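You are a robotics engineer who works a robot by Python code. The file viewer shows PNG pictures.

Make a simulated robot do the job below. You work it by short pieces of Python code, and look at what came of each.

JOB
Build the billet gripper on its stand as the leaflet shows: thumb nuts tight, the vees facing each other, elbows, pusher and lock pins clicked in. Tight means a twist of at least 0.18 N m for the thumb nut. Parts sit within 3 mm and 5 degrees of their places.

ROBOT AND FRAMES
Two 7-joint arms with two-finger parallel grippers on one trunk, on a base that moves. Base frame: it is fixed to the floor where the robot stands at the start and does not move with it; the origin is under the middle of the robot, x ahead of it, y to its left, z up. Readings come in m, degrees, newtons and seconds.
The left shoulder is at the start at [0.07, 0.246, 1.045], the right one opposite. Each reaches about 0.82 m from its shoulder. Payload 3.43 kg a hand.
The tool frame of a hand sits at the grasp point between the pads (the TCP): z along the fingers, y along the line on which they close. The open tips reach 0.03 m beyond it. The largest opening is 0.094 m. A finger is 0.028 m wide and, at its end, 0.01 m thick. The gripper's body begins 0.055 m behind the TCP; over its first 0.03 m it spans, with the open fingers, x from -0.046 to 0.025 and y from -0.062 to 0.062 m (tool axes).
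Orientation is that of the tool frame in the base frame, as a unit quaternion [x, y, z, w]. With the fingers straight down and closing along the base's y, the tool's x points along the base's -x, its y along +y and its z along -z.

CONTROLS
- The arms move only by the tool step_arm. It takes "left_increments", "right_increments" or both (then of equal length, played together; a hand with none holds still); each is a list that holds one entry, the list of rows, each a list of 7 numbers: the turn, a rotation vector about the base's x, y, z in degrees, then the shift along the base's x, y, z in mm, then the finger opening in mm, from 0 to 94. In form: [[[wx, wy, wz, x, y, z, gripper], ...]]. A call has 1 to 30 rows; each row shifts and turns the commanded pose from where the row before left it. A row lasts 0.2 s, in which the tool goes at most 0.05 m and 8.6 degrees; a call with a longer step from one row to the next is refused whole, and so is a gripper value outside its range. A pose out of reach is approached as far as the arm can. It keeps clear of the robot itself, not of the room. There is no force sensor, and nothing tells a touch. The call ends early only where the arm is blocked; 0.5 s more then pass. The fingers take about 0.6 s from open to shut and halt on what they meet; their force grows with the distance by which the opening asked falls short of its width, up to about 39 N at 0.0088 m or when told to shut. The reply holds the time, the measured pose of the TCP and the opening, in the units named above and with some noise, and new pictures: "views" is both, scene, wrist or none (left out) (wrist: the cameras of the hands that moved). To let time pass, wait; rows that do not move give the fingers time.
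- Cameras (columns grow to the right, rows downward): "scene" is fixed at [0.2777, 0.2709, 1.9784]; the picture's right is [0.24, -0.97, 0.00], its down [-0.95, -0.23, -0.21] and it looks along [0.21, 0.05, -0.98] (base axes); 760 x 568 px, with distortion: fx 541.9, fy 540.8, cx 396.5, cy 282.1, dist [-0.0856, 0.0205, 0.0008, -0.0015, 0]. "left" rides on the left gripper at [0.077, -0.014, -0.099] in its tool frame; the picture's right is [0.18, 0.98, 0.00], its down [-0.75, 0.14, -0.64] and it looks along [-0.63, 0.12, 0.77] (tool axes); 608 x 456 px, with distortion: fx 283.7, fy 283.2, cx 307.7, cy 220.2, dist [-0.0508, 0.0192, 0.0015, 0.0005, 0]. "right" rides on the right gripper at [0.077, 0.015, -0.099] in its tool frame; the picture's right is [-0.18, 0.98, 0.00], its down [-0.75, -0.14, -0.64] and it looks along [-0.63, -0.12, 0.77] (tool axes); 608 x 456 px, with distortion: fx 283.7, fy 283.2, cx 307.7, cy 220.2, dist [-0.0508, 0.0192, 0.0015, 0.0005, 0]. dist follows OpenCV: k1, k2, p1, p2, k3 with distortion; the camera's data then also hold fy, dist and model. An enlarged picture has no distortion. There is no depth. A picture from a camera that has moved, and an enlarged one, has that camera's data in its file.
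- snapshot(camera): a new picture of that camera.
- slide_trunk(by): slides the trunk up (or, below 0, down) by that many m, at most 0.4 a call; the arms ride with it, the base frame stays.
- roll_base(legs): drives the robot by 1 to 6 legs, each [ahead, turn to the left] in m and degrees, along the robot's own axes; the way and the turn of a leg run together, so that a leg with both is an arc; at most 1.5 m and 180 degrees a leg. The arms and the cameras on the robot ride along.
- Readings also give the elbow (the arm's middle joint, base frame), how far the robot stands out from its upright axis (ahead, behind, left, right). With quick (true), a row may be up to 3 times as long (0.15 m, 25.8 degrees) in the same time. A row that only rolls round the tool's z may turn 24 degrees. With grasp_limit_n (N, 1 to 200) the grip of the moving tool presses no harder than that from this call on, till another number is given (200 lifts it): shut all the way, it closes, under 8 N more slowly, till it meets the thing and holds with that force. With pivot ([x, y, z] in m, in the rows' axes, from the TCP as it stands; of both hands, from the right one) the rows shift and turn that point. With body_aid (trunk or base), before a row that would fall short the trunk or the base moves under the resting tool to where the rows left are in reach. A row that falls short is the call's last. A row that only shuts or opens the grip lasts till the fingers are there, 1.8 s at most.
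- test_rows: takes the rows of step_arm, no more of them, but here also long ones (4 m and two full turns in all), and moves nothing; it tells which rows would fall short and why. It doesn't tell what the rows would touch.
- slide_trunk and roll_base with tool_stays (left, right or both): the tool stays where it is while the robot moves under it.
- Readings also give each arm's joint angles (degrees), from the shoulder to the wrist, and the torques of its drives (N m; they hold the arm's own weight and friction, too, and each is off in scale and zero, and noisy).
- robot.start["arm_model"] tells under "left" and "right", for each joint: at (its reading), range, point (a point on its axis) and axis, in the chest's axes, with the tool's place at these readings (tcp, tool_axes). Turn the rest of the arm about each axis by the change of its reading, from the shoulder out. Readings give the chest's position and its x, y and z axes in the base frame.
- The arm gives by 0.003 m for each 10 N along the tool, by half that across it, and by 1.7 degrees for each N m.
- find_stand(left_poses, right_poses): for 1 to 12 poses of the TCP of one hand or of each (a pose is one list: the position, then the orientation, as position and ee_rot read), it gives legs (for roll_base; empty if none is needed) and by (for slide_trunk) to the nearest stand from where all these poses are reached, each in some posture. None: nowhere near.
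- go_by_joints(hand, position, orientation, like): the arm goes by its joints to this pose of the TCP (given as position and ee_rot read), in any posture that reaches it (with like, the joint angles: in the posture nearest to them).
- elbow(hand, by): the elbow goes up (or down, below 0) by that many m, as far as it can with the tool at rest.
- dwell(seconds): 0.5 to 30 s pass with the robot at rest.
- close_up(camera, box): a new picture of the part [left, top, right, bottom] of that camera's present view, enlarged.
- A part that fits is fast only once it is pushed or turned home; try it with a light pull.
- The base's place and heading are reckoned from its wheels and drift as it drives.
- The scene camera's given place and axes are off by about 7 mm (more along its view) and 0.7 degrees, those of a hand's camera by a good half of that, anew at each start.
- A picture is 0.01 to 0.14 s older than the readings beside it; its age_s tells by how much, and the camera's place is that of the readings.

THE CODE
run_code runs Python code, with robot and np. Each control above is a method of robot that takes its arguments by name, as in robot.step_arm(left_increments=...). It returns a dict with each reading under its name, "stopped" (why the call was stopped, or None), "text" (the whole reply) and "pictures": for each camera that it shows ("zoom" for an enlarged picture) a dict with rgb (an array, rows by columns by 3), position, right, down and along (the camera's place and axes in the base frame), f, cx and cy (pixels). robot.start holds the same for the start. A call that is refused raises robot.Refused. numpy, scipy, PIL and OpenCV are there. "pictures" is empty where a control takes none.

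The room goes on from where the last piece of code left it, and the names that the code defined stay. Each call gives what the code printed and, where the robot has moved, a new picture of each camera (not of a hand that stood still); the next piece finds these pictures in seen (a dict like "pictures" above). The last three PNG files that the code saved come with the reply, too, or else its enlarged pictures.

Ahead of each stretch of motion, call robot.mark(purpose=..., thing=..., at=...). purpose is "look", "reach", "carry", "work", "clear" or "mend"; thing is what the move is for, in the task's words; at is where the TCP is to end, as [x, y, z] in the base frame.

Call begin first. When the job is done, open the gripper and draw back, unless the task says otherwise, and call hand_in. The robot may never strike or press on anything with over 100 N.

Request:
begin()

```text
The code runs in /workdir/runs/start0.
clock: 0.0
left_position: [0.5385, 0.2001, 1.1119]
left_ee_rot: [0.001, 1.0, 0.001, 0.0]
left_finger_gap: 0.0938
left_joint angles: [149.9, 20.3, 36.2, 73.4, 3.3, -110.6, 61.4]
left_joint torques: [14.18, -0.13, 3.3, -7.23, 0.28, -0.05, 0.16]
left_elbow: [0.2295, 0.3304, 1.2709]
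right_position: [0.3831, -0.1819, 1.1038]
right_ee_rot: [-0.001, 1.0, 0.0, 0.0]
right_finger_gap: 0.0941
right_joint angles: [169.6, 37.7, 41.8, 110.8, -0.5, -107.1, 79.3]
right_joint torques: [9.17, -2.74, 5.55, -7.34, -0.09, -0.01, 0.16]
right_elbow: [0.1327, -0.4083, 1.2789]
trunk travel left (down, up): [-0.625, 0.215]
robot x, y, heading: [0.0001, -0.0035, 0.1]
stands out: [0.597, 0.272, 0.408, 0.486]
chest position: [-0.0008, -0.0, 1.0439]
chest axes: [[1.0, 0.0, -0.0001], [0.0, 1.0, 0.0], [0.0001, 0.0, 1.0]]
at 0 s; pictures: scene, right, left
```

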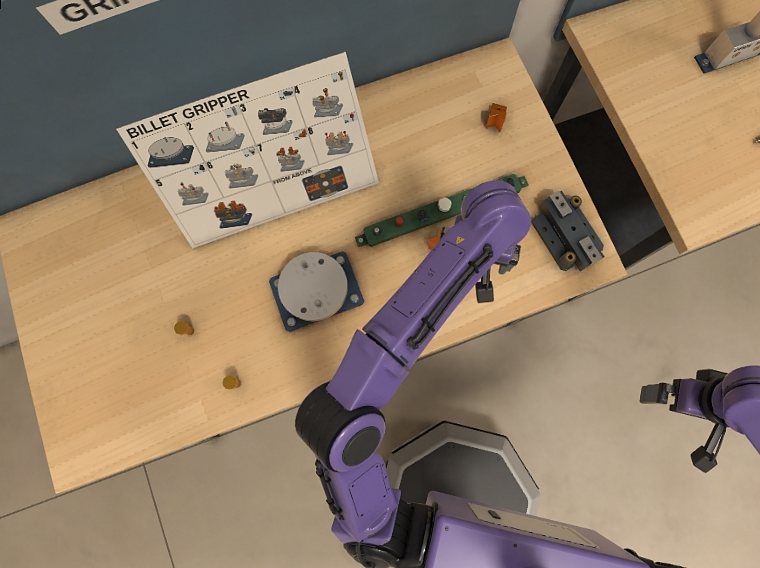

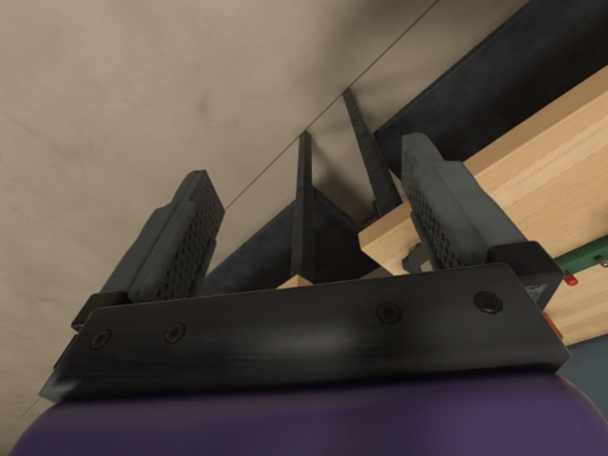

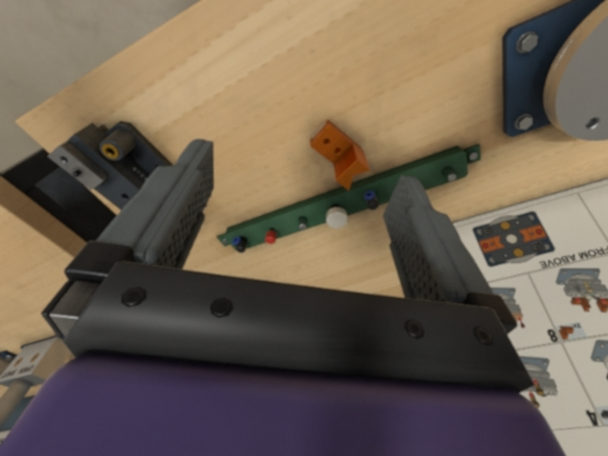

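```python
import numpy as np, cv2
from PIL import Image
print(robot.start.keys())
print(robot.start['arm_model'])
def save(p,name):
    Image.fromarray(p['rgb']).save(name)
r=robot.close_up(camera='scene',box=[110,40,390,250]); p=r['pictures']['zoom']; print(p['rgb'].shape, {k:v for k,v in p.items() if k!='rgb'}); save(p,'leaf.png')
print(r['text'])
```

```text
dict_keys(['stopped', 'text', 'clock', 'left_position', 'left_ee_rot', 'left_finger_gap', 'left_joint angles', 'left_joint torques', 'left_elbow', 'right_position', 'right_ee_rot', 'right_finger_gap', 'right_joint angles', 'right_joint torques', 'right_elbow', 'trunk travel left (down, up)', 'robot x, y, heading', 'stands out', 'chest position', 'chest axes', 'pictures', 'arm_model'])
{'left': {'at': [149.91, 20.28, 36.16, 73.39, 3.27, -110.56, 61.39], 'range': [[-66.0, 170.0], [-23.0, 147.0], [-147.0, 147.0], [2.0, 144.0], [-164.0, 164.0], [-164.0, 164.0], [-172.0, 172.0]], 'point': [[0.0699, 0.1771, 0.0001], [0.0699, 0.2463, 0.0001], [0.1107, 0.2764, 0.0706], [0.2298, 0.3303, 0.2283], [0.3329, 0.2986, 0.2548], [0.5381, 0.2006, 0.2579], [0.5381, 0.2006, 0.2029]], 'axis': [[0.0, -1.0, 0.0], [-0.8653, 0.0, 0.5013], [-0.4702, -0.3466, -0.8116], [0.3702, 0.7573, -0.5379], [-0.9021, 0.4312, -0.0138], [-0.7604, -0.4149, 0.4997], [-0.0007, 0.0002, 1.0]], 'slides': [False, False, False, False, False, False, False], 'tcp': [0.5382, 0.2005, 0.0679], 'tool_axes': [[-1.0, -0.0004, -0.0007], [-0.0004, 1.0, -0.0002], [0.0007, -0.0002, -1.0]]}, 'right': {'at': [169.6, 37.69, 41.79, 110.8, -0.54, -107.14, 79.29], 'range': [[-66.0, 170.0], [-23.0, 147.0], [-147.0, 147.0], [2.0, 144.0], [-164.0, 164.0], [-164.0, 164.0], [-172.0, 172.0]], 'point': [[0.0699, -0.1771, 0.0001], [0.0699, -0.2463, 0.0001], [0.0823, -0.2994, 0.0677], [0.1351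, -0.4076, 0.2333], [0.2229, -0.343, 0.2548], [0.3829, -0.1815, 0.2485], [0.383, -0.1815, 0.1935]], 'axis': [[0.0, -1.0, 0.0], [0.9836, 0.0, -0.1804], [0.1428, -0.6114, 0.7783], [-0.5732, 0.5901, 0.5686], [0.7036, 0.7101, -0.0276], [0.8516, -0.1589, -0.4995], [0.001, 0.0012, -1.0]], 'slides': [False, False, False, False, False, False, False], 'tcp': [0.3831, -0.1813, 0.0585], 'tool_axes': [[-1.0, -0.0017, -0.001], [-0.0017, 1.0, 0.0012], [0.001, 0.0012, -1.0]]}}
(568, 760, 3) {'position': array([0.2777, 0.2709, 1.9784]), 'right': array([ 0.2355, -0.9719,  0.    ]), 'down': array([-0.9494, -0.2301, -0.2137]), 'along': array([ 0.2077,  0.0503, -0.9769]), 'f': 1398.5, 'cx': 771.9, 'cy': 651.2, 'age_s': 0.056}
2.58 times; it has an f, cx and cy of its own
at 0 s; pictures: leaf.png
```

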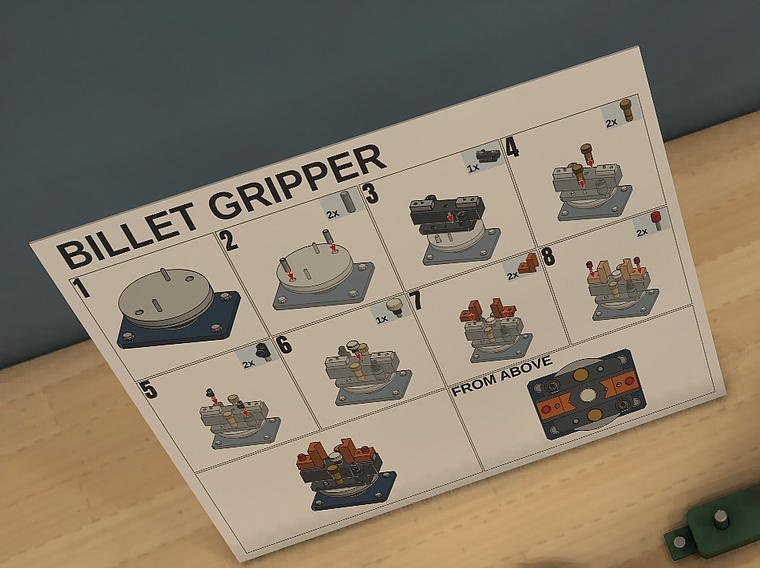

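```python
def zoom(cam,box,name=None):
    r=robot.close_up(camera=cam,box=box); p=r['pictures']['zoom']
    if name: save(p,name)
    return p
def zc(cam,cx,cy,w,name=None):
    h=w*0.75
    return zoom(cam,[int(cx-w/2),int(cy-h/2),int(cx+w/2),int(cy+h/2)],name)
zc('scene',195,145,110,'a.png'); zc('scene',300,110,110,'b.png'); zc('scene',215,190,110,'c.png')
```

```text
at 0 s; pictures: a.png, b.png, c.png
```

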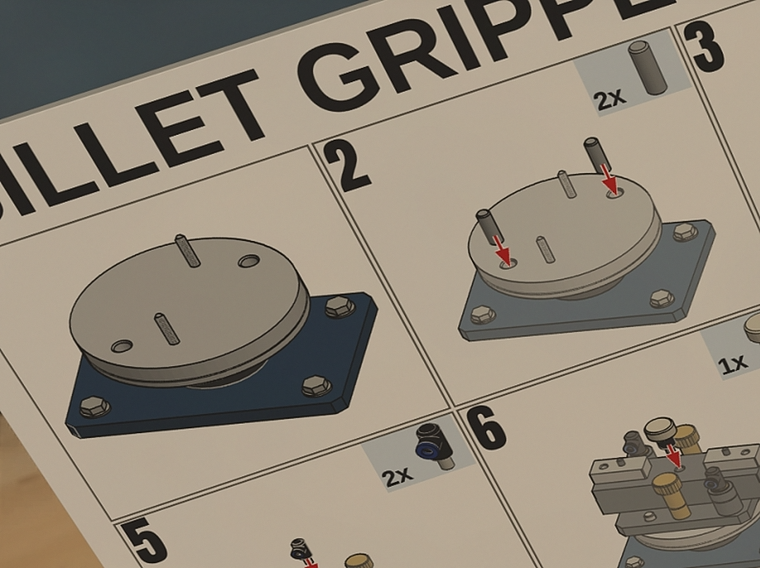

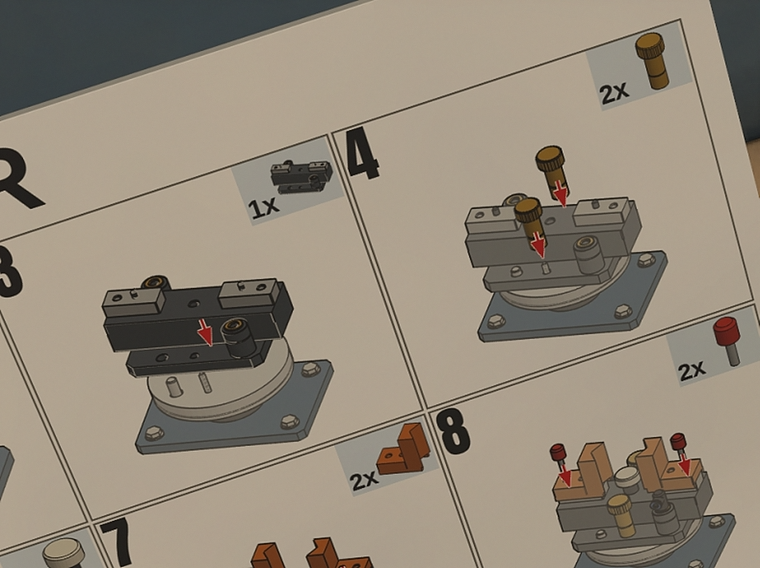

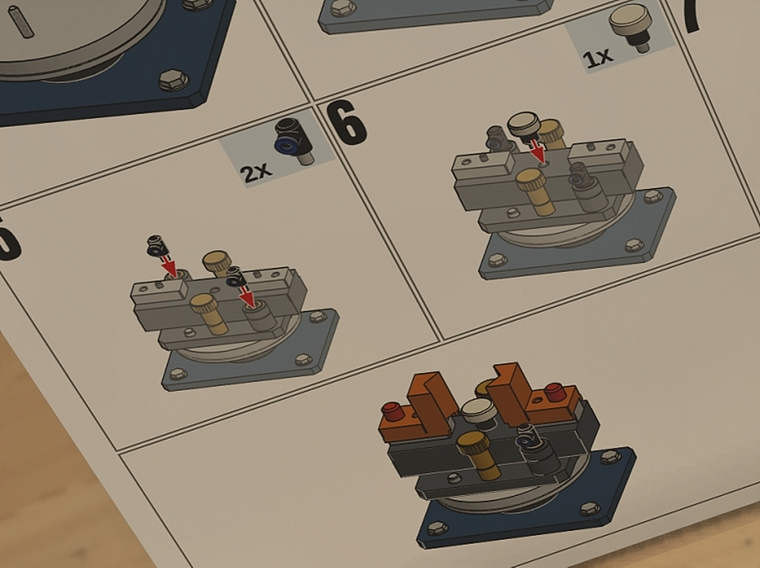

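```python
zc('scene',315,147,100,'a.png'); zc('scene',325,183,70,'b.png'); zc('scene',235,213,70,'c.png')
```

```text
at 0 s; pictures: a.png, b.png, c.png
```

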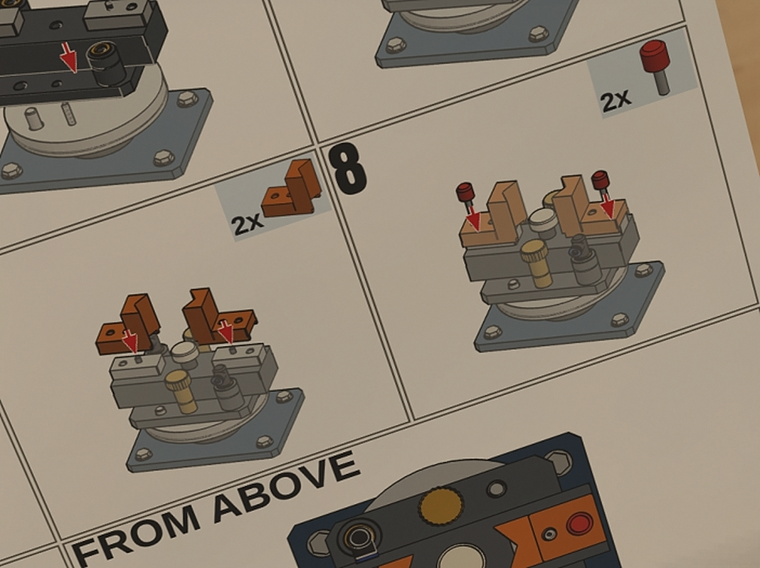

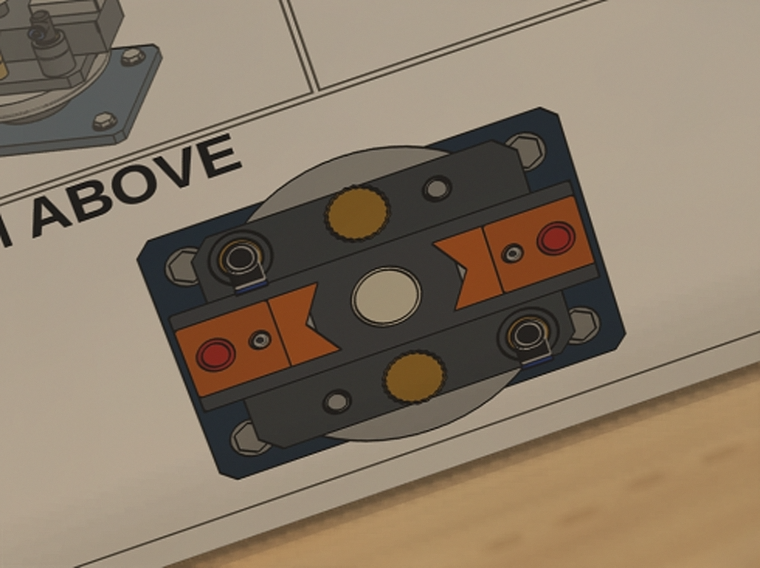

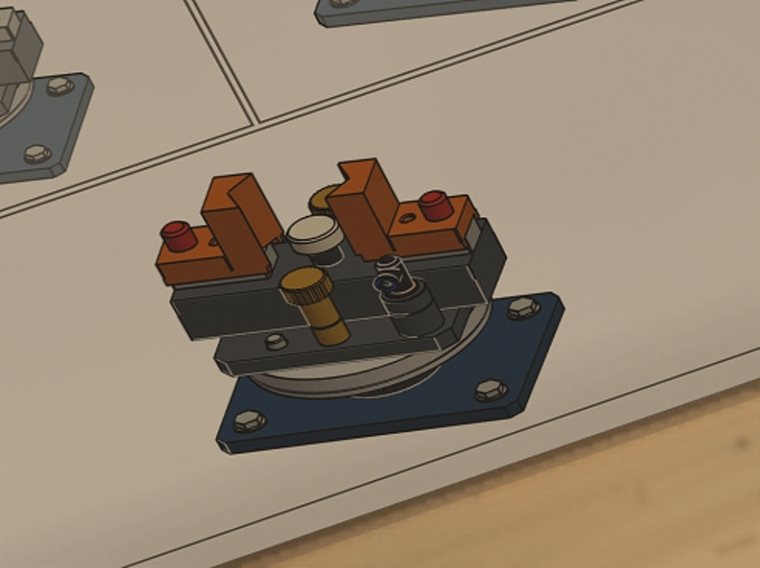

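```python
zc('scene',318,290,126,'a.png'); zc('scene',440,215,190,'b.png'); zc('scene',568,230,126,'c.png')
```

```text
at 0 s; pictures: a.png, b.png, c.png
```

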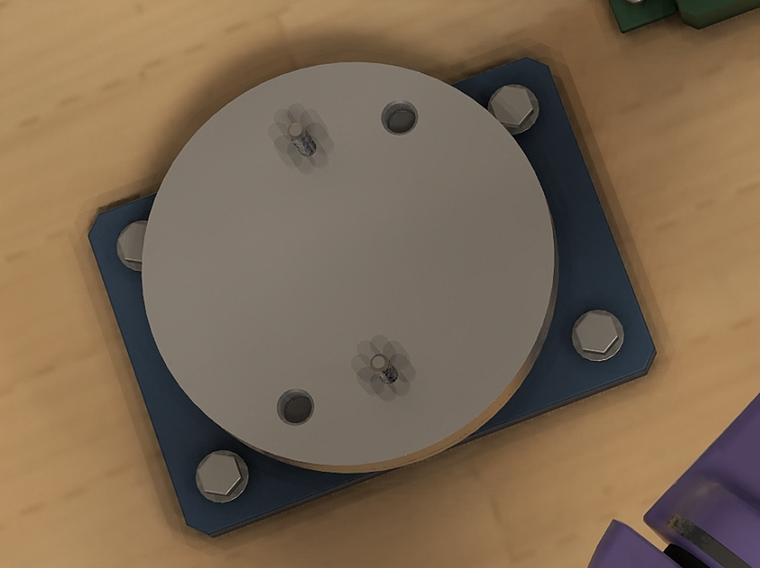

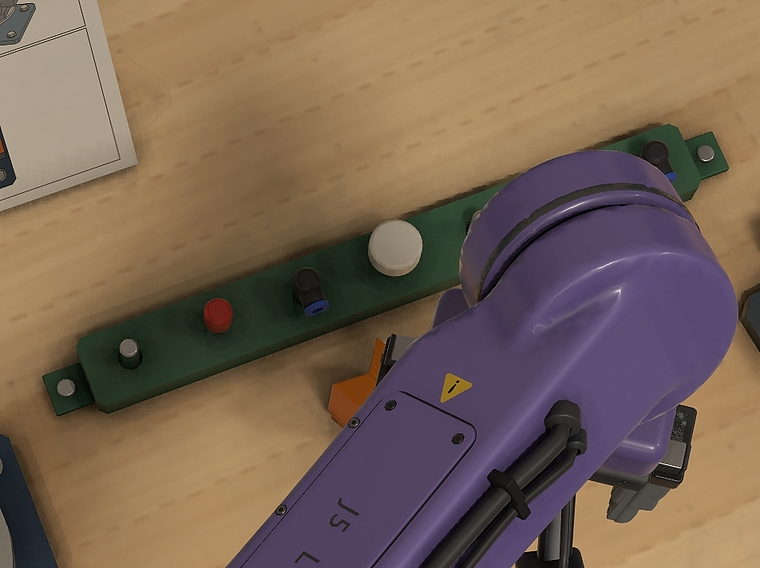

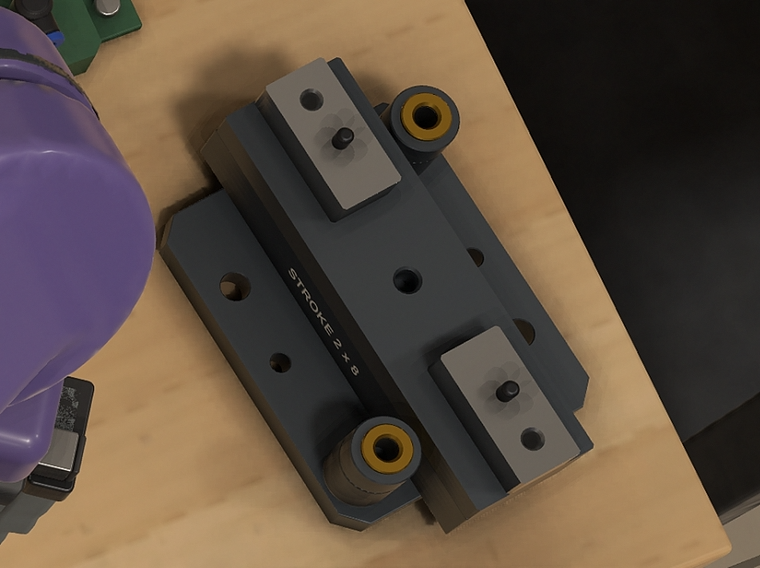

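```python
zc('scene',207,355,110,'a.png'); zc('scene',496,118,60,'b.png'); zc('left',345,190,280,'c.png')
```

```text
at 0 s; pictures: a.png, b.png, c.png
```

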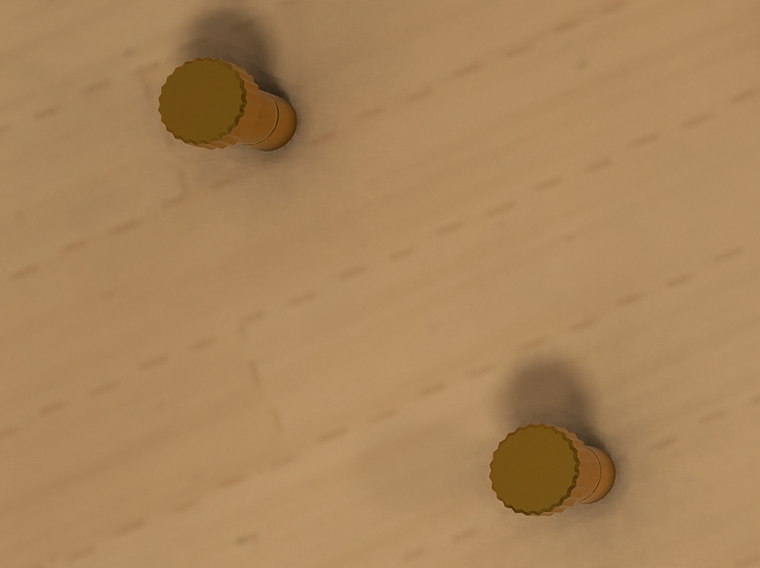

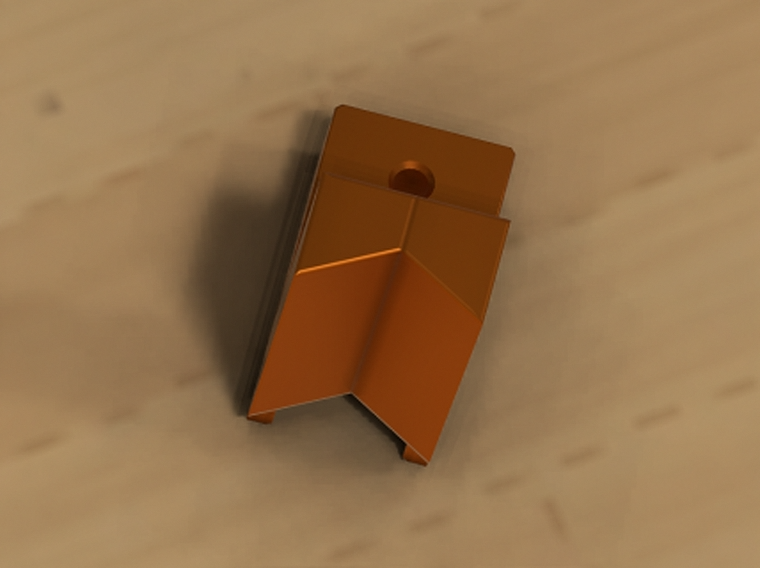

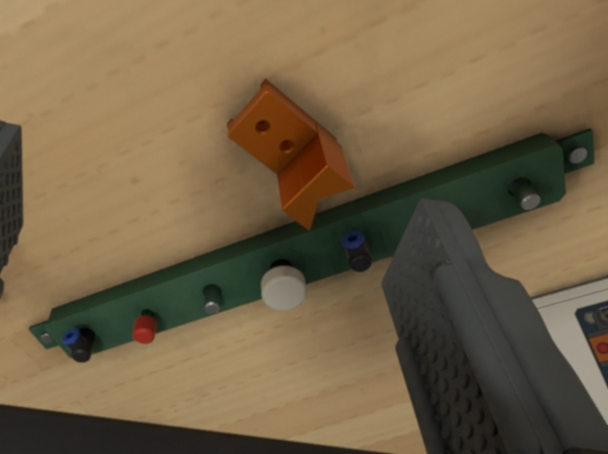

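```python
zc('left',338,160,110,'a.png'); zc('left',280,225,130,'b.png'); zc('left',110,170,160,'c.png')
```

```text
at 0 s; pictures: a.png, b.png, c.png
```

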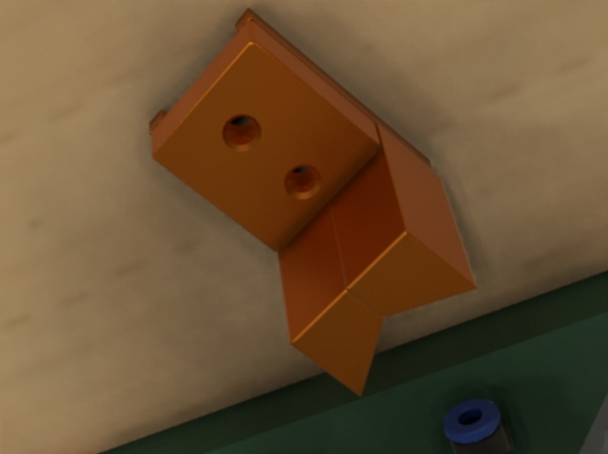

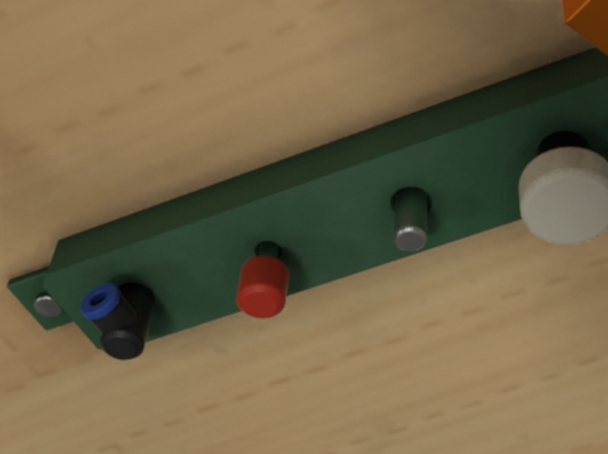

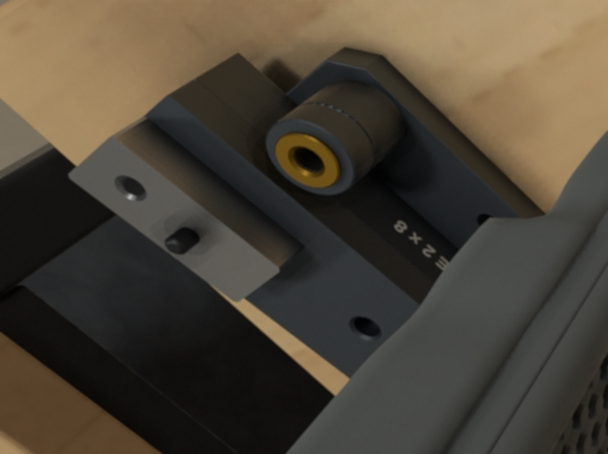

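```python
from scipy.spatial.transform import Rotation as Rot
from scipy.optimize import least_squares
import pickle
np.set_printoptions(precision=4,suppress=True,linewidth=160)
print({k:v for k,v in robot.start['pictures']['left'].items() if k!='rgb'})
print({k:v for k,v in robot.start['pictures']['scene'].items() if k!='rgb'})
def ray(p,u,v):
    if 'dist' in p and p['dist'] is not None and np.any(p['dist']):
        K=np.array([[p['f'],0,p['cx']],[0,p.get('fy',p['f']),p['cy']],[0,0,1.]])
        xy=cv2.undistortPoints(np.array([[[u,v]]],float),K,np.array(p['dist'],float))[0,0]
    else:
        xy=np.array([(u-p['cx'])/p['f'],(v-p['cy'])/p.get('fy',p['f'])])
    d=xy[0]*np.array(p['right'])+xy[1]*np.array(p['down'])+np.array(p['along'])
    return np.array(p['position'],float), d/np.linalg.norm(d)
def proj(p,X):
    X=np.atleast_2d(np.array(X,float))-np.array(p['position'])
    c=np.stack([X@np.array(p['right']),X@np.array(p['down']),X@np.array(p['along'])],1)
    x=c[:,0]/c[:,2]; y=c[:,1]/c[:,2]
    if 'dist' in p and p['dist'] is not None and np.any(p['dist']):
        k1,k2,p1,p2,k3=p['dist']; r2=x*x+y*y; f=1+k1*r2+k2*r2*r2+k3*r2**3
        x,y=x*f+2*p1*x*y+p2*(r2+2*x*x), y*f+p1*(r2+2*y*y)+2*p2*x*y
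    return np.stack([p['cx']+p['f']*x,p['cy']+p.get('fy',p['f'])*y],1).squeeze()
def onz(p,u,v,z):
    o,d=ray(p,u,v); return o+d*(z-o[2])/d[2]
def tri(obs):
    A=np.zeros((3,3));b=np.zeros(3);L=[]
    for p,u,v in obs:
        o,d=ray(p,u,v); M=np.eye(3)-np.outer(d,d); A+=M;b+=M@o;L.append((o,M))
    X=np.linalg.solve(A,b)
    return X,[float(np.linalg.norm(M@(X-o))*1000) for o,M in L]
S0=robot.start['pictures']['scene']; L0=robot.start['pictures']['left']
Z={}
Z['s_rack']=zc('scene',440,215,190); Z['s_body']=zc('scene',568,230,126); Z['s_stand']=zc('scene',318,290,126)
Z['l_rack']=zc('left',345,190,280); Z['l_rack2']=zc('left',280,225,130); Z['l_body']=zc('left',110,170,160)
Z['l_stand']=zc('left',548,80,120,'a.png'); Z['l_rack3']=zc('left',430,180,130,'b.png'); Z['l_jaw']=zc('left',338,160,110)
Z['s_nuts']=zc('scene',207,355,110); Z['s_jaw']=zc('scene',496,118,60)
print('dowel1',tri([(Z['s_rack'],128,347),(Z['l_rack'],530,200)]))
print('tab1',tri([(Z['s_rack'],65,387),(Z['l_rack'],578,155)]))
print('tab2',tri([(Z['s_rack'],706,153),(Z['l_rack2'],46,305)]))
print('pusher',tri([(Z['s_rack'],396,244),(Z['l_rack'],284,292)]))
print('elbow1',tri([(Z['s_rack'],307,278),(Z['l_rack'],360,262)]))
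print('elbow2',tri([(Z['s_rack'],656,152),(Z['l_rack2'],122,346)]))
print('body center hole',tri([(Z['s_body'],407,280),(Z['l_body'],366,327)]))
print('body port',tri([(Z['s_body'],387,448),(Z['l_body'],307,159)]))
print('body jaw hole',tri([(Z['s_body'],532,438),(Z['l_body'],130,187)]))
```

```text
{'position': array([0.4618, 0.1864, 1.2119]), 'right': array([-0.1853,  0.9827, -0.001 ]), 'down': array([0.7535, 0.1427, 0.6418]), 'along': array([ 0.6308,  0.1181, -0.7669]), 'f': 283.7, 'cx': 307.7, 'cy': 220.2, 'fy': 283.2, 'dist': array([-0.0508,  0.0192,  0.0015,  0.0005,  0.    ]), 'model': 'radial', 'age_s': 0.055}
{'position': array([0.2777, 0.2709, 1.9784]), 'right': array([ 0.2355, -0.9719,  0.    ]), 'down': array([-0.9494, -0.2301, -0.2137]), 'along': array([ 0.2077,  0.0503, -0.9769]), 'f': 541.9, 'cx': 396.5, 'cy': 282.1, 'fy': 540.8, 'dist': array([-0.0856,  0.0205,  0.0008, -0.0015,  0.    ]), 'model': 'radial', 'age_s': 0.056}
dowel1 (array([0.6026, 0.3911, 0.9163]), [1.4224681835822959, 1.4224681835823791])
tab1 (array([0.5816, 0.4215, 0.8897]), [1.8782520451510487, 1.8782520451511946])
tab2 (array([0.7896, 0.1149, 0.8939]), [0.400876537799534, 0.4008765377995654])
pusher (array([0.6849, 0.2671, 0.9299]), [0.6363291565696509, 0.6363291565697237])
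elbow1 (array([0.6586, 0.3082, 0.923 ]), [0.9762206691194829, 0.9762206691195244])
elbow2 (array([0.7676, 0.1456, 0.9284]), [0.3724496637137073, 0.3724496637136798])
body center hole (array([0.697, 0.   , 0.929]), [1.358345381576788, 1.3583453815768407])
body port (array([ 0.6363, -0.0041,  0.9274]), [1.3054188910108622, 1.3054188910106574])
body jaw hole (array([ 0.6468, -0.048 ,  0.9412]), [1.2950896315004943, 1.2950896315005038])
at 0 s; pictures: a.png, b.png
```

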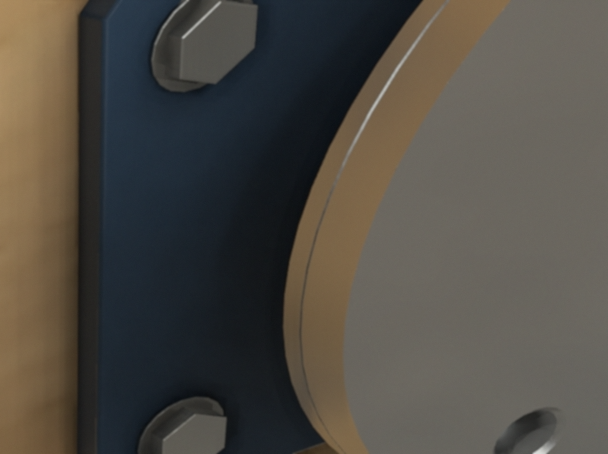

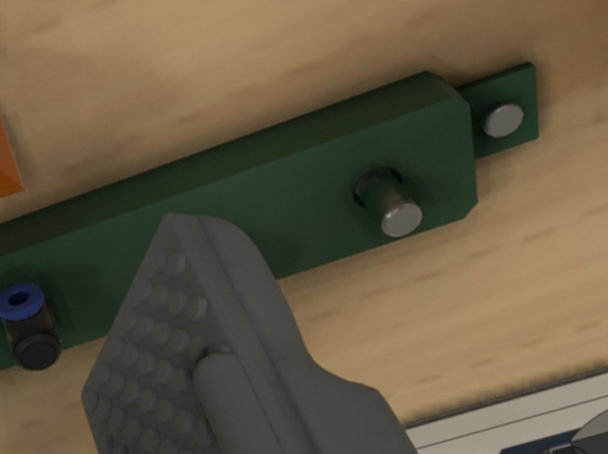

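```python
zt=0.885
c1=onz(S0,56,492,zt); c2=onz(S0,626,275,zt); c3=onz(S0,512,39,zt)
print(c1,c2,c3,np.degrees(np.arctan2(*(c2-c1)[[1,0]])))
ang=np.radians(34.2); W=np.array([np.cos(ang),np.sin(ang),0]); V=np.array([-np.sin(ang),np.cos(ang),0])
def T(X): return np.array([X@W,X@V,X[2]])
pts={'c1':c1,'c2':c2,'c3':c3,'standc':onz(Z['s_stand'],348,263,0.93),'holeFar':onz(Z['s_stand'],399,118,0.93),'holeNear':onz(Z['s_stand'],295,406,0.93),
'studFar':onz(Z['s_stand'],307,150,0.93),'studNear':onz(Z['s_stand'],389,376,0.93),
'nutA':onz(Z['s_nuts'],268,121,zt),'nutB':onz(Z['s_nuts'],587,473,zt),'jawFar':onz(Z['s_jaw'],380,280,zt),'jawNear':onz(L0,338,148,0.9),
'dowel1':np.array([0.6026, 0.3911, 0.9163]),'elbow2':np.array([0.7676, 0.1456, 0.9284]),'body':np.array([0.697,0,0.929]),
'leafL':onz(S0,193,247,zt),'leafR':onz(S0,380,184,zt),'basefront':onz(S0,443,422,0.3),'basefront0':onz(S0,443,422,0.1)}
for k,v in pts.items(): print(k,v,T(v))
print(tri([(Z['s_stand'],399,118),(L0,592,123)]))
zc('scene',460,470,220,'a.png'); zc('right',400,220,400,'b.png')
```

```text
[-0.0617  0.8808  0.885 ] [ 0.6392 -0.1393  0.885 ] [1.1436 0.2011 0.885 ] -55.50745942078231
c1 [-0.0617  0.8808  0.885 ] [0.444  0.7632 0.885 ]
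c2 [ 0.6392 -0.1393  0.885 ] [ 0.4504 -0.4745  0.885 ]
c3 [1.1436 0.2011 0.885 ] [ 1.0589 -0.4765  0.885 ]
standc [0.4538 0.4849 0.93  ] [0.6478 0.146  0.93  ]
holeFar [0.5059 0.4816 0.93  ] [0.6891 0.114  0.93  ]
holeNear [0.4032 0.489  0.93  ] [0.6083 0.1778 0.93  ]
studFar [0.4879 0.5086 0.93  ] [0.6894 0.1465 0.93  ]
studNear [0.4202 0.4615 0.93  ] [0.6069 0.1455 0.93  ]
nutA [0.3114 0.7142 0.885 ] [0.659  0.4157 0.885 ]
nutB [0.2337 0.5889 0.885 ] [0.5243 0.3557 0.885 ]
jawFar [0.9319 0.1993 0.885 ] [ 0.8828 -0.359   0.885 ]
jawNear [0.6017 0.249  0.9   ] [ 0.6376 -0.1323  0.9   ]
dowel1 [0.6026 0.3911 0.9163] [ 0.7182 -0.0152  0.9163]
elbow2 [0.7676 0.1456 0.9284] [ 0.7167 -0.311   0.9284]
body [0.697 0.    0.929] [ 0.5765 -0.3918  0.929 ]
leafL [0.483  0.7641 0.885 ] [0.8289 0.3605 0.885 ]
leafR [0.7128 0.4129 0.885 ] [ 0.8217 -0.0592  0.885 ]
basefront [0.2468 0.1187 0.3   ] [ 0.2709 -0.0405  0.3   ]
basefront0 [0.2431 0.1006 0.1   ] [ 0.2576 -0.0534  0.1   ]
(array([0.5055, 0.4793, 0.9422]), [2.2404435475437676, 2.240443547543817])
at 0 s; pictures: a.png, b.png
```

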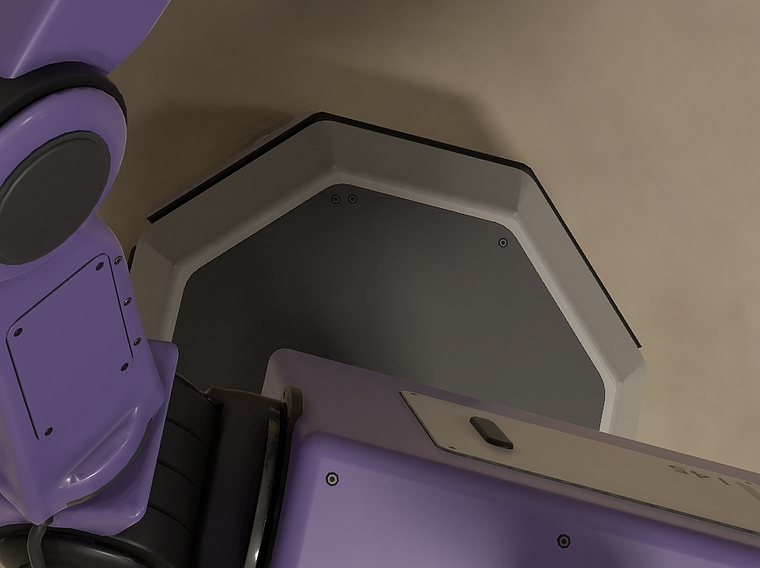

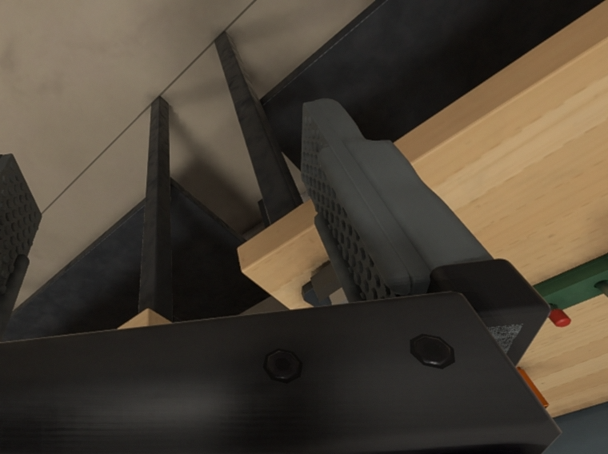

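```python
rs=[robot.snapshot(camera='left') for i in range(8)]
print(rs[0].keys()); print(rs[0]['text'])
for r in rs:
    p=r['pictures']['left']; print(p['position'],p['right'],p['along'],r.get('left_position'),r.get('left_ee_rot'))
zc('scene',515,325,70,'a.png'); zc('scene',215,437,70,'b.png'); zc('right',330,190,260,'c.png')
```

```text
dict_keys(['stopped', 'text', 'taken', 'pictures'])
taken
[0.4618 0.1864 1.2119] [-0.1853  0.9827 -0.001 ] [ 0.6308  0.1181 -0.7669] None None
[0.4618 0.1864 1.2119] [-0.1853  0.9827 -0.001 ] [ 0.6308  0.1181 -0.7669] None None
[0.4618 0.1864 1.2119] [-0.1853  0.9827 -0.001 ] [ 0.6308  0.1181 -0.7669] None None
[0.4618 0.1864 1.2119] [-0.1853  0.9827 -0.001 ] [ 0.6308  0.1181 -0.7669] None None
[0.4618 0.1864 1.2119] [-0.1853  0.9827 -0.001 ] [ 0.6308  0.1181 -0.7669] None None
[0.4618 0.1864 1.2119] [-0.1853  0.9827 -0.001 ] [ 0.6308  0.1181 -0.7669] None None
[0.4618 0.1864 1.2119] [-0.1853  0.9827 -0.001 ] [ 0.6308  0.1181 -0.7669] None None
[0.4618 0.1864 1.2119] [-0.1853  0.9827 -0.001 ] [ 0.6308  0.1181 -0.7669] None None
at 0 s; pictures: a.png, b.png, c.png
```

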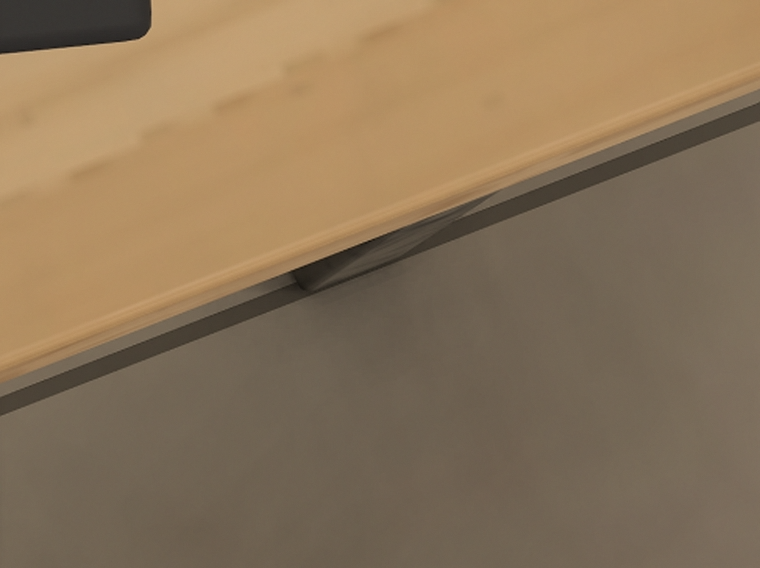

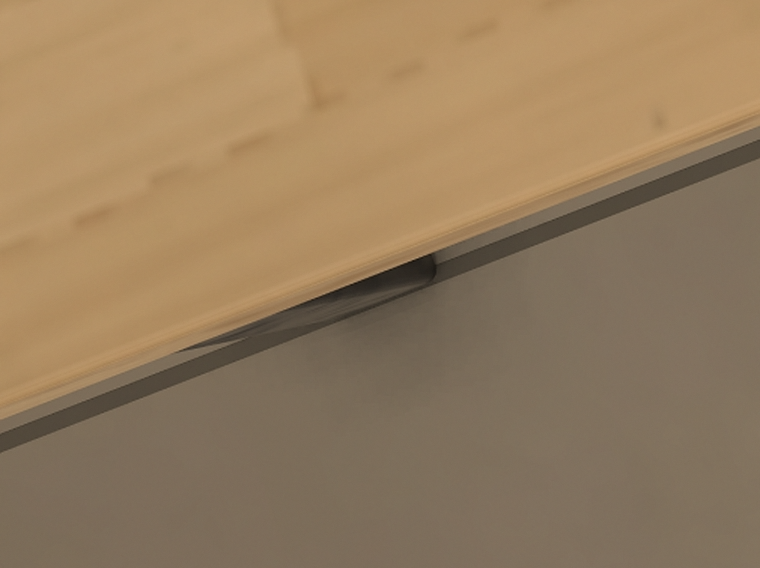

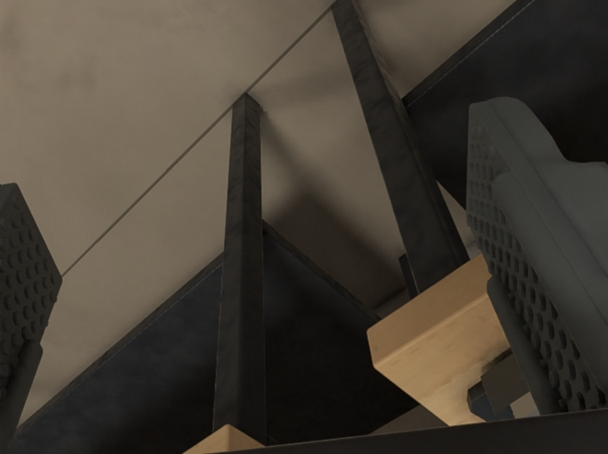

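```python
AM=robot.start['arm_model']
def fk(h,q):
    m=AM[h]; R=np.eye(3); t=np.zeros(3); P=[]
    for i in range(7):
        a=np.array(m['axis'][i]); a=a/np.linalg.norm(a); p=np.array(m['point'][i])
        P.append(R@p+t)
        Ri=Rot.from_rotvec(a*np.radians(q[i]-m['at'][i])).as_matrix()
        t=t+R@(p-Ri@p); R=R@Ri
    return R@np.array(m['tcp'])+t, R@np.array(m['tool_axes']).T, np.array(P)
for h in ['left','right']:
    print(fk(h,AM[h]['at'])[0])
def Rdown(yaw):  # yaw: heading (deg, base frame) in which the hand camera looks (= -tool x)
    c,s=np.cos(np.radians(yaw)),np.sin(np.radians(yaw))
    return np.array([[-c,-s,0],[-s,c,0],[0,0,-1.]])
def ik(h,pos,R,q0,w=0.0005):
    lo,hi=np.array(AM[h]['range']).T
    def f(q):
        p,Rq,P=fk(h,q)
        return np.r_[(p-pos)*10,Rot.from_matrix(Rq@R.T).as_rotvec(),w*np.radians(q-q0)]
    s=least_squares(f,np.clip(q0,lo+1,hi-1),bounds=(lo,hi))
    return s.x,np.linalg.norm(s.fun[:6])
def plan(Wr,Vr,head,zc_,targets):
    c,s=np.cos(np.radians(head)),np.sin(np.radians(head))
    for h,name,w,v,z,yaw in targets:
        dw,dv=w-Wr,v-Vr
        pos=np.array([c*dw+s*dv,-s*dw+c*dv,z-zc_])
        q,e=ik(h,pos,Rdown(yaw-head),np.array(AM[h]['at']))
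        print(h,name,np.round(q),round(e,4),'elbow z',round(fk(h,q)[2][3][2]+zc_,3))
tg=[('right','dowel1',.718,-.015,.935,0),('right','holeFar',.689,.114,.97,0),('right','holeNear',.608,.178,.97,0),('right','body',.577,-.392,.93,0),
('right','bodyplace',.648,.146,.99,90),('right','bodyplace-',.648,.146,.99,-90),('right','jawfar',.883,-.359,.94,0),('right','jawfarup',.883,-.359,1.05,0),('right','elbowfar',.69,.2,1.02,0),('right','pinL',.648,.21,1.04,90),('right','pinL',.648,.21,1.1,90),('right','jawnear',.638,-.132,.94,0),
('left','nutA',.659,.416,.95,0),('left','nutB',.524,.356,.95,0),('left','studfar',.689,.146,1.02,0),('left','studnear',.607,.146,1.02,0)]
for zc_ in [1.044,1.2]:
    print(zc_); plan(0.172,-0.025,18,zc_,tg)
```

```text
[0.5382 0.2005 0.0679]
[ 0.3831 -0.1813  0.0585]
1.044
right dowel1 [140.  23.  37.  95. -21. -79.  79.] 0.0 elbow z 1.237
right holeFar [136.   3.  43.  77.  -6. -86.  86.] 0.0 elbow z 1.239
right holeNear [140.  -7.  47.  78.  -1. -83.  93.] 0.0 elbow z 1.25
right body [170.  -5. -52. 131.  29. -55. -29.] 0.0 elbow z 1.327
right bodyplace [127.   7.  64.  77. -19. -98.  16.] 0.0 elbow z 1.209
right bodyplace- [149. -15.  29.  77.  20. -82. 165.] 0.0 elbow z 1.269
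right jawfar [ 127.   48.   30.   52.  -21. -101.   38.] 0.0 elbow z 1.149
right jawfarup [ 129.   40.   34.   35.   -9. -123.   44.] 0.0 elbow z 1.17
right elbowfar [ 128.  -14.   45.   45.    7. -106.   93.] 0.0 elbow z 1.197
right pinL [ 127.   -9.   63.   51.   -6. -111.   16.] 0.0 elbow z 1.201
right pinL [ 129.  -14.   63.   38.    5. -125.   19.] 0.0 elbow z 1.206
right jawnear [160.  48.  27. 123. -32. -83.  86.] 0.0 elbow z 1.227
left nutA [131.  29.  36.  73. -19. -91.  30.] 0.0 elbow z 1.198
left nutB [152.  47.  32. 113. -30. -88.  48.] 0.0 elbow z 1.218
left studfar [135.  -1.  46.  65.  -0. -98.  54.] 0.0 elbow z 1.235
left studnear [147.   9.  49.  91.  -5. -89.  58.] 0.0 elbow z 1.275
1.2
right dowel1 [123.  19.  32.  95. -37. -57.  78.] 0.0 elbow z 1.331
right holeFar [122.  -0.  38.  81. -22. -64.  83.] 0.0 elbow z 1.334
right holeNear [126. -12.  40.  82. -16. -61.  91.] 0.0 elbow z 1.345
right body [170.  34. -45. 131. -38. -26.  14.] 0.0 elbow z 1.421
right bodyplace [114.   6.  57.  83. -38. -78.  13.] 0.0 elbow z 1.304
right bodyplace- [137. -22.  22.  83.  15. -58. 155.] 0.0 elbow z 1.373
right jawfar [111.  48.  29.  53. -27. -78.  28.] 0.0 elbow z 1.248
right jawfarup [124.  49.  29.  54. -24. -93.  36.] 0.0 elbow z 1.291
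right elbowfar [118. -13.  40.  57.  -9. -81.  86.] 0.0 elbow z 1.311
right pinL [115.  -7.  58.  65. -25. -87.  12.] 0.0 elbow z 1.308
right pinL [120.  -6.  61.  62. -19. -95.  13.] 0.0 elbow z 1.331
right jawnear [136.  47.  25. 124. -61. -61.  90.] 0.0 elbow z 1.329
left nutA [116.  27.  33.  74. -31. -70.  24.] 0.0 elbow z 1.295
left nutB [133.  44.  28. 115. -54. -63.  47.] 0.0 elbow z 1.329
left studfar [124.  -2.  42.  74. -17. -74.  50.] 0.0 elbow z 1.343
left studnear [134.   6.  43.  99. -25. -64.  57.] 0.0 elbow z 1.384
at 0 s; pictures: none, as the robot has not moved
```

```python
def ik2(h,pos,R,q0=None):
    lo,hi=np.array(AM[h]['range']).T
    mid=(lo+hi)/2; half=(hi-lo)/2
    if q0 is None: q0=np.array([130,40,35,90,-30,-80,40.])
    def f(q):
        p,Rq,P=fk(h,q)
        return np.r_[(p-pos)*10,Rot.from_matrix(Rq@R.T).as_rotvec(),0.004*((q-mid)/half)**4,0.001*np.radians(q-q0)]
    s=least_squares(f,np.clip(q0,lo+1,hi-1),bounds=(lo,hi))
    return s.x,np.linalg.norm(s.fun[:6])
def plan(Wr,Vr,head,zc_,targets):
    c,s=np.cos(np.radians(head)),np.sin(np.radians(head))
    for h,name,w,v,z,yaw in targets:
        dw,dv=w-Wr,v-Vr
        pos=np.array([c*dw+s*dv,-s*dw+c*dv,z-zc_])
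        q,e=ik2(h,pos,Rdown(yaw-head))
        print('  ',h,name,np.round(q),round(e,4),'elbow z',round(fk(h,q)[2][3][2]+zc_,3))
tg2=[t for t in tg if t[1] in('body','jawfar','jawfarup','elbowfar','pinL','studfar','jawnear','nutA')]+[('right','bodyup',.577,-.392,1.05,0)]
for cfg in [(0.165,-0.02,16,1.044),(0.165,-0.02,16,1.15),(0.165,0.02,16,1.15),(0.165,-0.02,12,1.15)]:
    print(cfg); plan(*cfg,tg2)
```

```text
(0.165, -0.02, 16, 1.044)
   right body [159. -12. -54. 129.  47. -61. -39.] 0.0 elbow z 1.307
   right jawfar [ 121.   42.   32.   44.  -17. -102.   35.] 0.0 elbow z 1.14
   right jawfarup [ 117.   30.   33.   13.    4. -131.   40.] 0.001 elbow z 1.138
   right elbowfar [ 117.  -12.   70.   38.  -14. -118.  103.] 0.0 elbow z 1.16
   right pinL [ 120.  -10.   75.   47.  -15. -119.   21.] 0.0 elbow z 1.177
   right pinL [ 123.  -17.   74.   30.   -3. -133.   23.] 0.0001 elbow z 1.185
   right jawnear [ 133.   61.   58.  120.  -37. -104.  101.] 0.0 elbow z 1.143
   left nutA [127.  36.  47.  74. -27. -97.  38.] 0.0 elbow z 1.175
   left studfar [ 126.    6.   62.   65.  -14. -106.   66.] 0.0 elbow z 1.205
   right bodyup [  69.  112.  141.  118.   -6. -148.   91.] 0.0 elbow z 1.099
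(0.165, -0.02, 16, 1.15)
   right body [151.   4. -46. 130.  46. -37. -50.] 0.0 elbow z 1.392
   right jawfar [112.  44.  33.  47. -24. -87.  30.] 0.0 elbow z 1.207
   right jawfarup [ 122.   42.   32.   43.  -17. -103.   35.] 0.0 elbow z 1.247
   right elbowfar [ 108.   -7.   68.   51.  -29. -101.  100.] 0.0 elbow z 1.23
   right pinL [ 110.   -5.   74.   59.  -31. -104.   19.] 0.0 elbow z 1.241
   right pinL [ 116.   -7.   75.   54.  -22. -111.   20.] 0.0 elbow z 1.267
   right jawnear [127.  58.  46. 122. -56. -84.  95.] 0.0 elbow z 1.236
   left nutA [118.  35.  42.  77. -35. -81.  33.] 0.0 elbow z 1.249
   left studfar [118.   8.  59.  74. -28. -91.  64.] 0.0 elbow z 1.274
   right bodyup [160. -13. -55. 128.  47. -64. -38.] 0.0 elbow z 1.414
(0.165, 0.02, 16, 1.15)
   right body [147.   7. -52. 126.  50. -41. -57.] 0.0 elbow z 1.38
   right jawfar [109.  46.  34.  41. -22. -89.  25.] 0.0 elbow z 1.197
   right jawfarup [ 119.   43.   31.   36.  -14. -106.   30.] 0.0 elbow z 1.237
   right elbowfar [115.   1.  61.  64. -26. -94.  98.] 0.0 elbow z 1.261
   right pinL [115.   3.  70.  71. -30. -98.  18.] 0.0 elbow z 1.264
   right pinL [ 121.    1.   71.   67.  -22. -106.   19.] 0.0 elbow z 1.289
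   right jawnear [126.  69.  48. 125. -58. -91.  93.] 0.0 elbow z 1.207
   left nutA [119.  33.  43.  81. -36. -80.  38.] 0.0 elbow z 1.255
   left studfar [116.   4.  63.  71. -29. -93.  69.] 0.0 elbow z 1.265
   right bodyup [153.  -9. -63. 123.  52. -67. -45.] 0.0 elbow z 1.403
(0.165, -0.02, 12, 1.15)
   right body [153.   5. -39. 128.  35. -35. -39.] 0.0 elbow z 1.396
   right jawfar [106.  36.  36.  38. -20. -90.  29.] 0.0 elbow z 1.193
   right jawfarup [ 115.   33.   34.   33.  -11. -106.   34.] 0.0 elbow z 1.233
   right elbowfar [ 104.  -15.   75.   41.  -33. -107.   99.] 0.0 elbow z 1.208
   right pinL [ 107.  -12.   78.   51.  -33. -108.   18.] 0.0 elbow z 1.225
   right pinL [ 113.  -15.   79.   45.  -24. -115.   19.] 0.0 elbow z 1.252
   right jawnear [127.  49.  45. 119. -53. -79.  91.] 0.0 elbow z 1.256
   left nutA [121.  43.  41.  82. -39. -82.  36.] 0.0 elbow z 1.247
   left studfar [122.  14.  56.  80. -28. -88.  65.] 0.0 elbow z 1.286
   right bodyup [162. -12. -47. 126.  43. -62. -32.] 0.0 elbow z 1.418
at 0 s; pictures: none, as the robot has not moved
```

```python
def virt_rows(h,cfg,way):
    Wr,Vr,head,zc_=cfg
    c,s=np.cos(np.radians(head)),np.sin(np.radians(head))
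    p=np.array(robot.start[h+'_position']); y0=0; rows=[]
    for w,v,z,yaw in way:
        dw,dv=w-Wr,v-Vr
        pos=np.array([c*dw+s*dv,-s*dw+c*dv,z-zc_+1.044]); y=yaw-head
        rows.append([0,0,float(y-y0),*map(float,(pos-p)*1000),40]); p=pos;y0=y
    return rows
way=[(.718,-.015,.98,0),(.718,-.015,.935,0),(.718,-.015,1.02,0),(.689,.114,1.02,0),(.689,.114,.97,0),(.718,-.21,1.02,0),(.718,-.21,.935,0),(.608,.178,1.02,0),(.608,.178,.97,0),
(.6,0,1.06,0),(.577,-.392,1.02,0),(.577,-.392,.93,0),(.577,-.392,1.06,0),(.648,.146,1.06,90),(.648,.146,.98,90),(.648,.146,1.08,90),(.718,-.31,1.0,0),(.69,.2,1.08,0),(.69,.2,1.0,0),(.638,-.132,1.05,0),(.638,-.132,.93,0),(.648,.19,1.08,90),(.883,-.359,1.05,0),(.883,-.359,.93,0),(.883,-.359,1.05,0),(.648,.1,1.08,90)]
for cfg in [(0.165,0.0,15,1.044),(0.165,0.0,15,1.15),(0.165,-0.025,15,1.15)]:
    try:
        r=robot.test_rows(right_increments=[virt_rows('right',cfg,way[:16])]); print(cfg,r['text'])
        r=robot.test_rows(right_increments=[virt_rows('right',cfg,way[16:])]); print(cfg,r['text'])
    except robot.Refused as e: print('ref',e)
```

```text
(0.165, 0.0, 15, 1.044) right hand would fall short: row 14 (row 14: joint 3, 6 at its end (1 is at the shoulder); short by 0.482 m and 80.0 degrees; another posture of the arm reaches the last pose; with body_aid the robot looks for a place from which the rows are in reach)
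(0.165, 0.0, 15, 1.044) right hand would fall short: row 7, 9 (row 7: the arm is stretched; short by 0.011 m and 2.0 degrees; another posture of the arm reaches the last pose; with body_aid the robot looks for a place from which the rows are in reach)
(0.165, 0.0, 15, 1.15) every row is in reach
(0.165, 0.0, 15, 1.15) every row is in reach
(0.165, -0.025, 15, 1.15) every row is in reach
(0.165, -0.025, 15, 1.15) every row is in reach
at 0 s; pictures: scene
```

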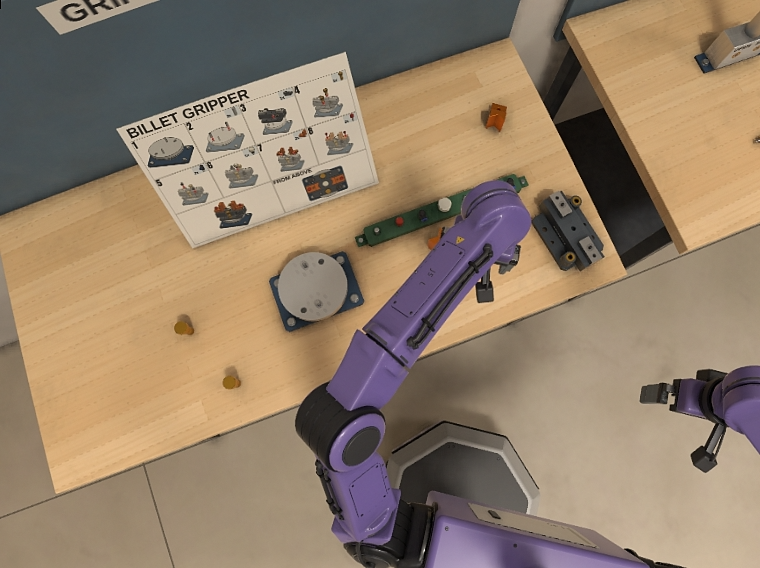

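```python
def Bf(w,v,z): return w*W+v*V+np.array([0,0,z])
LIB={}
for n,(cx,cy) in {'stand':(318,290),'nuts':(207,355),'rackL':(405,222),'body':(568,230),'jawfar':(496,118),'leafR':(350,190),'leafL':(215,215)}.items():
    LIB['s0_'+n]=zc('scene',cx,cy,126)
ST=dict(robot.start)
def rd(r):
    ST.update({k:v for k,v in r.items() if k not in('pictures',)})
    return r
robot.mark(purpose='reach',thing='dowel pin (drive up to the bench)',at=[0.535,0.246,1.104])
r=rd(robot.roll_base(legs=[[0.17,50]])); print(r['text'])
```

```text
clock: 3.0
left_position: [0.3616, 0.6032, 1.1131]
left_ee_rot: [-0.407, 0.914, 0.0, 0.0]
left_finger_gap: 0.0938
left_joint angles: [149.9, 20.2, 36.1, 73.3, 3.3, -110.5, 61.3]
left_joint torques: [14.05, -0.06, 3.5, -7.05, 0.27, 0.01, 0.12]
left_elbow: [0.0597, 0.4623, 1.2756]
right_position: [0.5417, 0.2343, 1.1032]
right_ee_rot: [-0.409, 0.913, 0.0, 0.0]
right_finger_gap: 0.0941
right_joint angles: [169.6, 37.7, 41.7, 110.8, -0.5, -107.1, 79.2]
right_joint torques: [9.83, -2.02, 5.35, -7.07, -0.02, -0.08, 0.2]
right_elbow: [0.5451, -0.1047, 1.281]
trunk travel left (down, up): [-0.625, 0.215]
robot x, y, heading: [0.151, 0.071, 48.1]
stands out: [0.598, 0.272, 0.408, 0.485]
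chest position: [0.1518, 0.0692, 1.0451]
chest axes: [[0.6682, 0.744, -0.0006], [-0.744, 0.6682, -0.0003], [0.0001, 0.0006, 1.0]]
at 3 s; pictures: scene, right, left, 053_zoom.png, 054_zoom.png, 055_zoom.png
```

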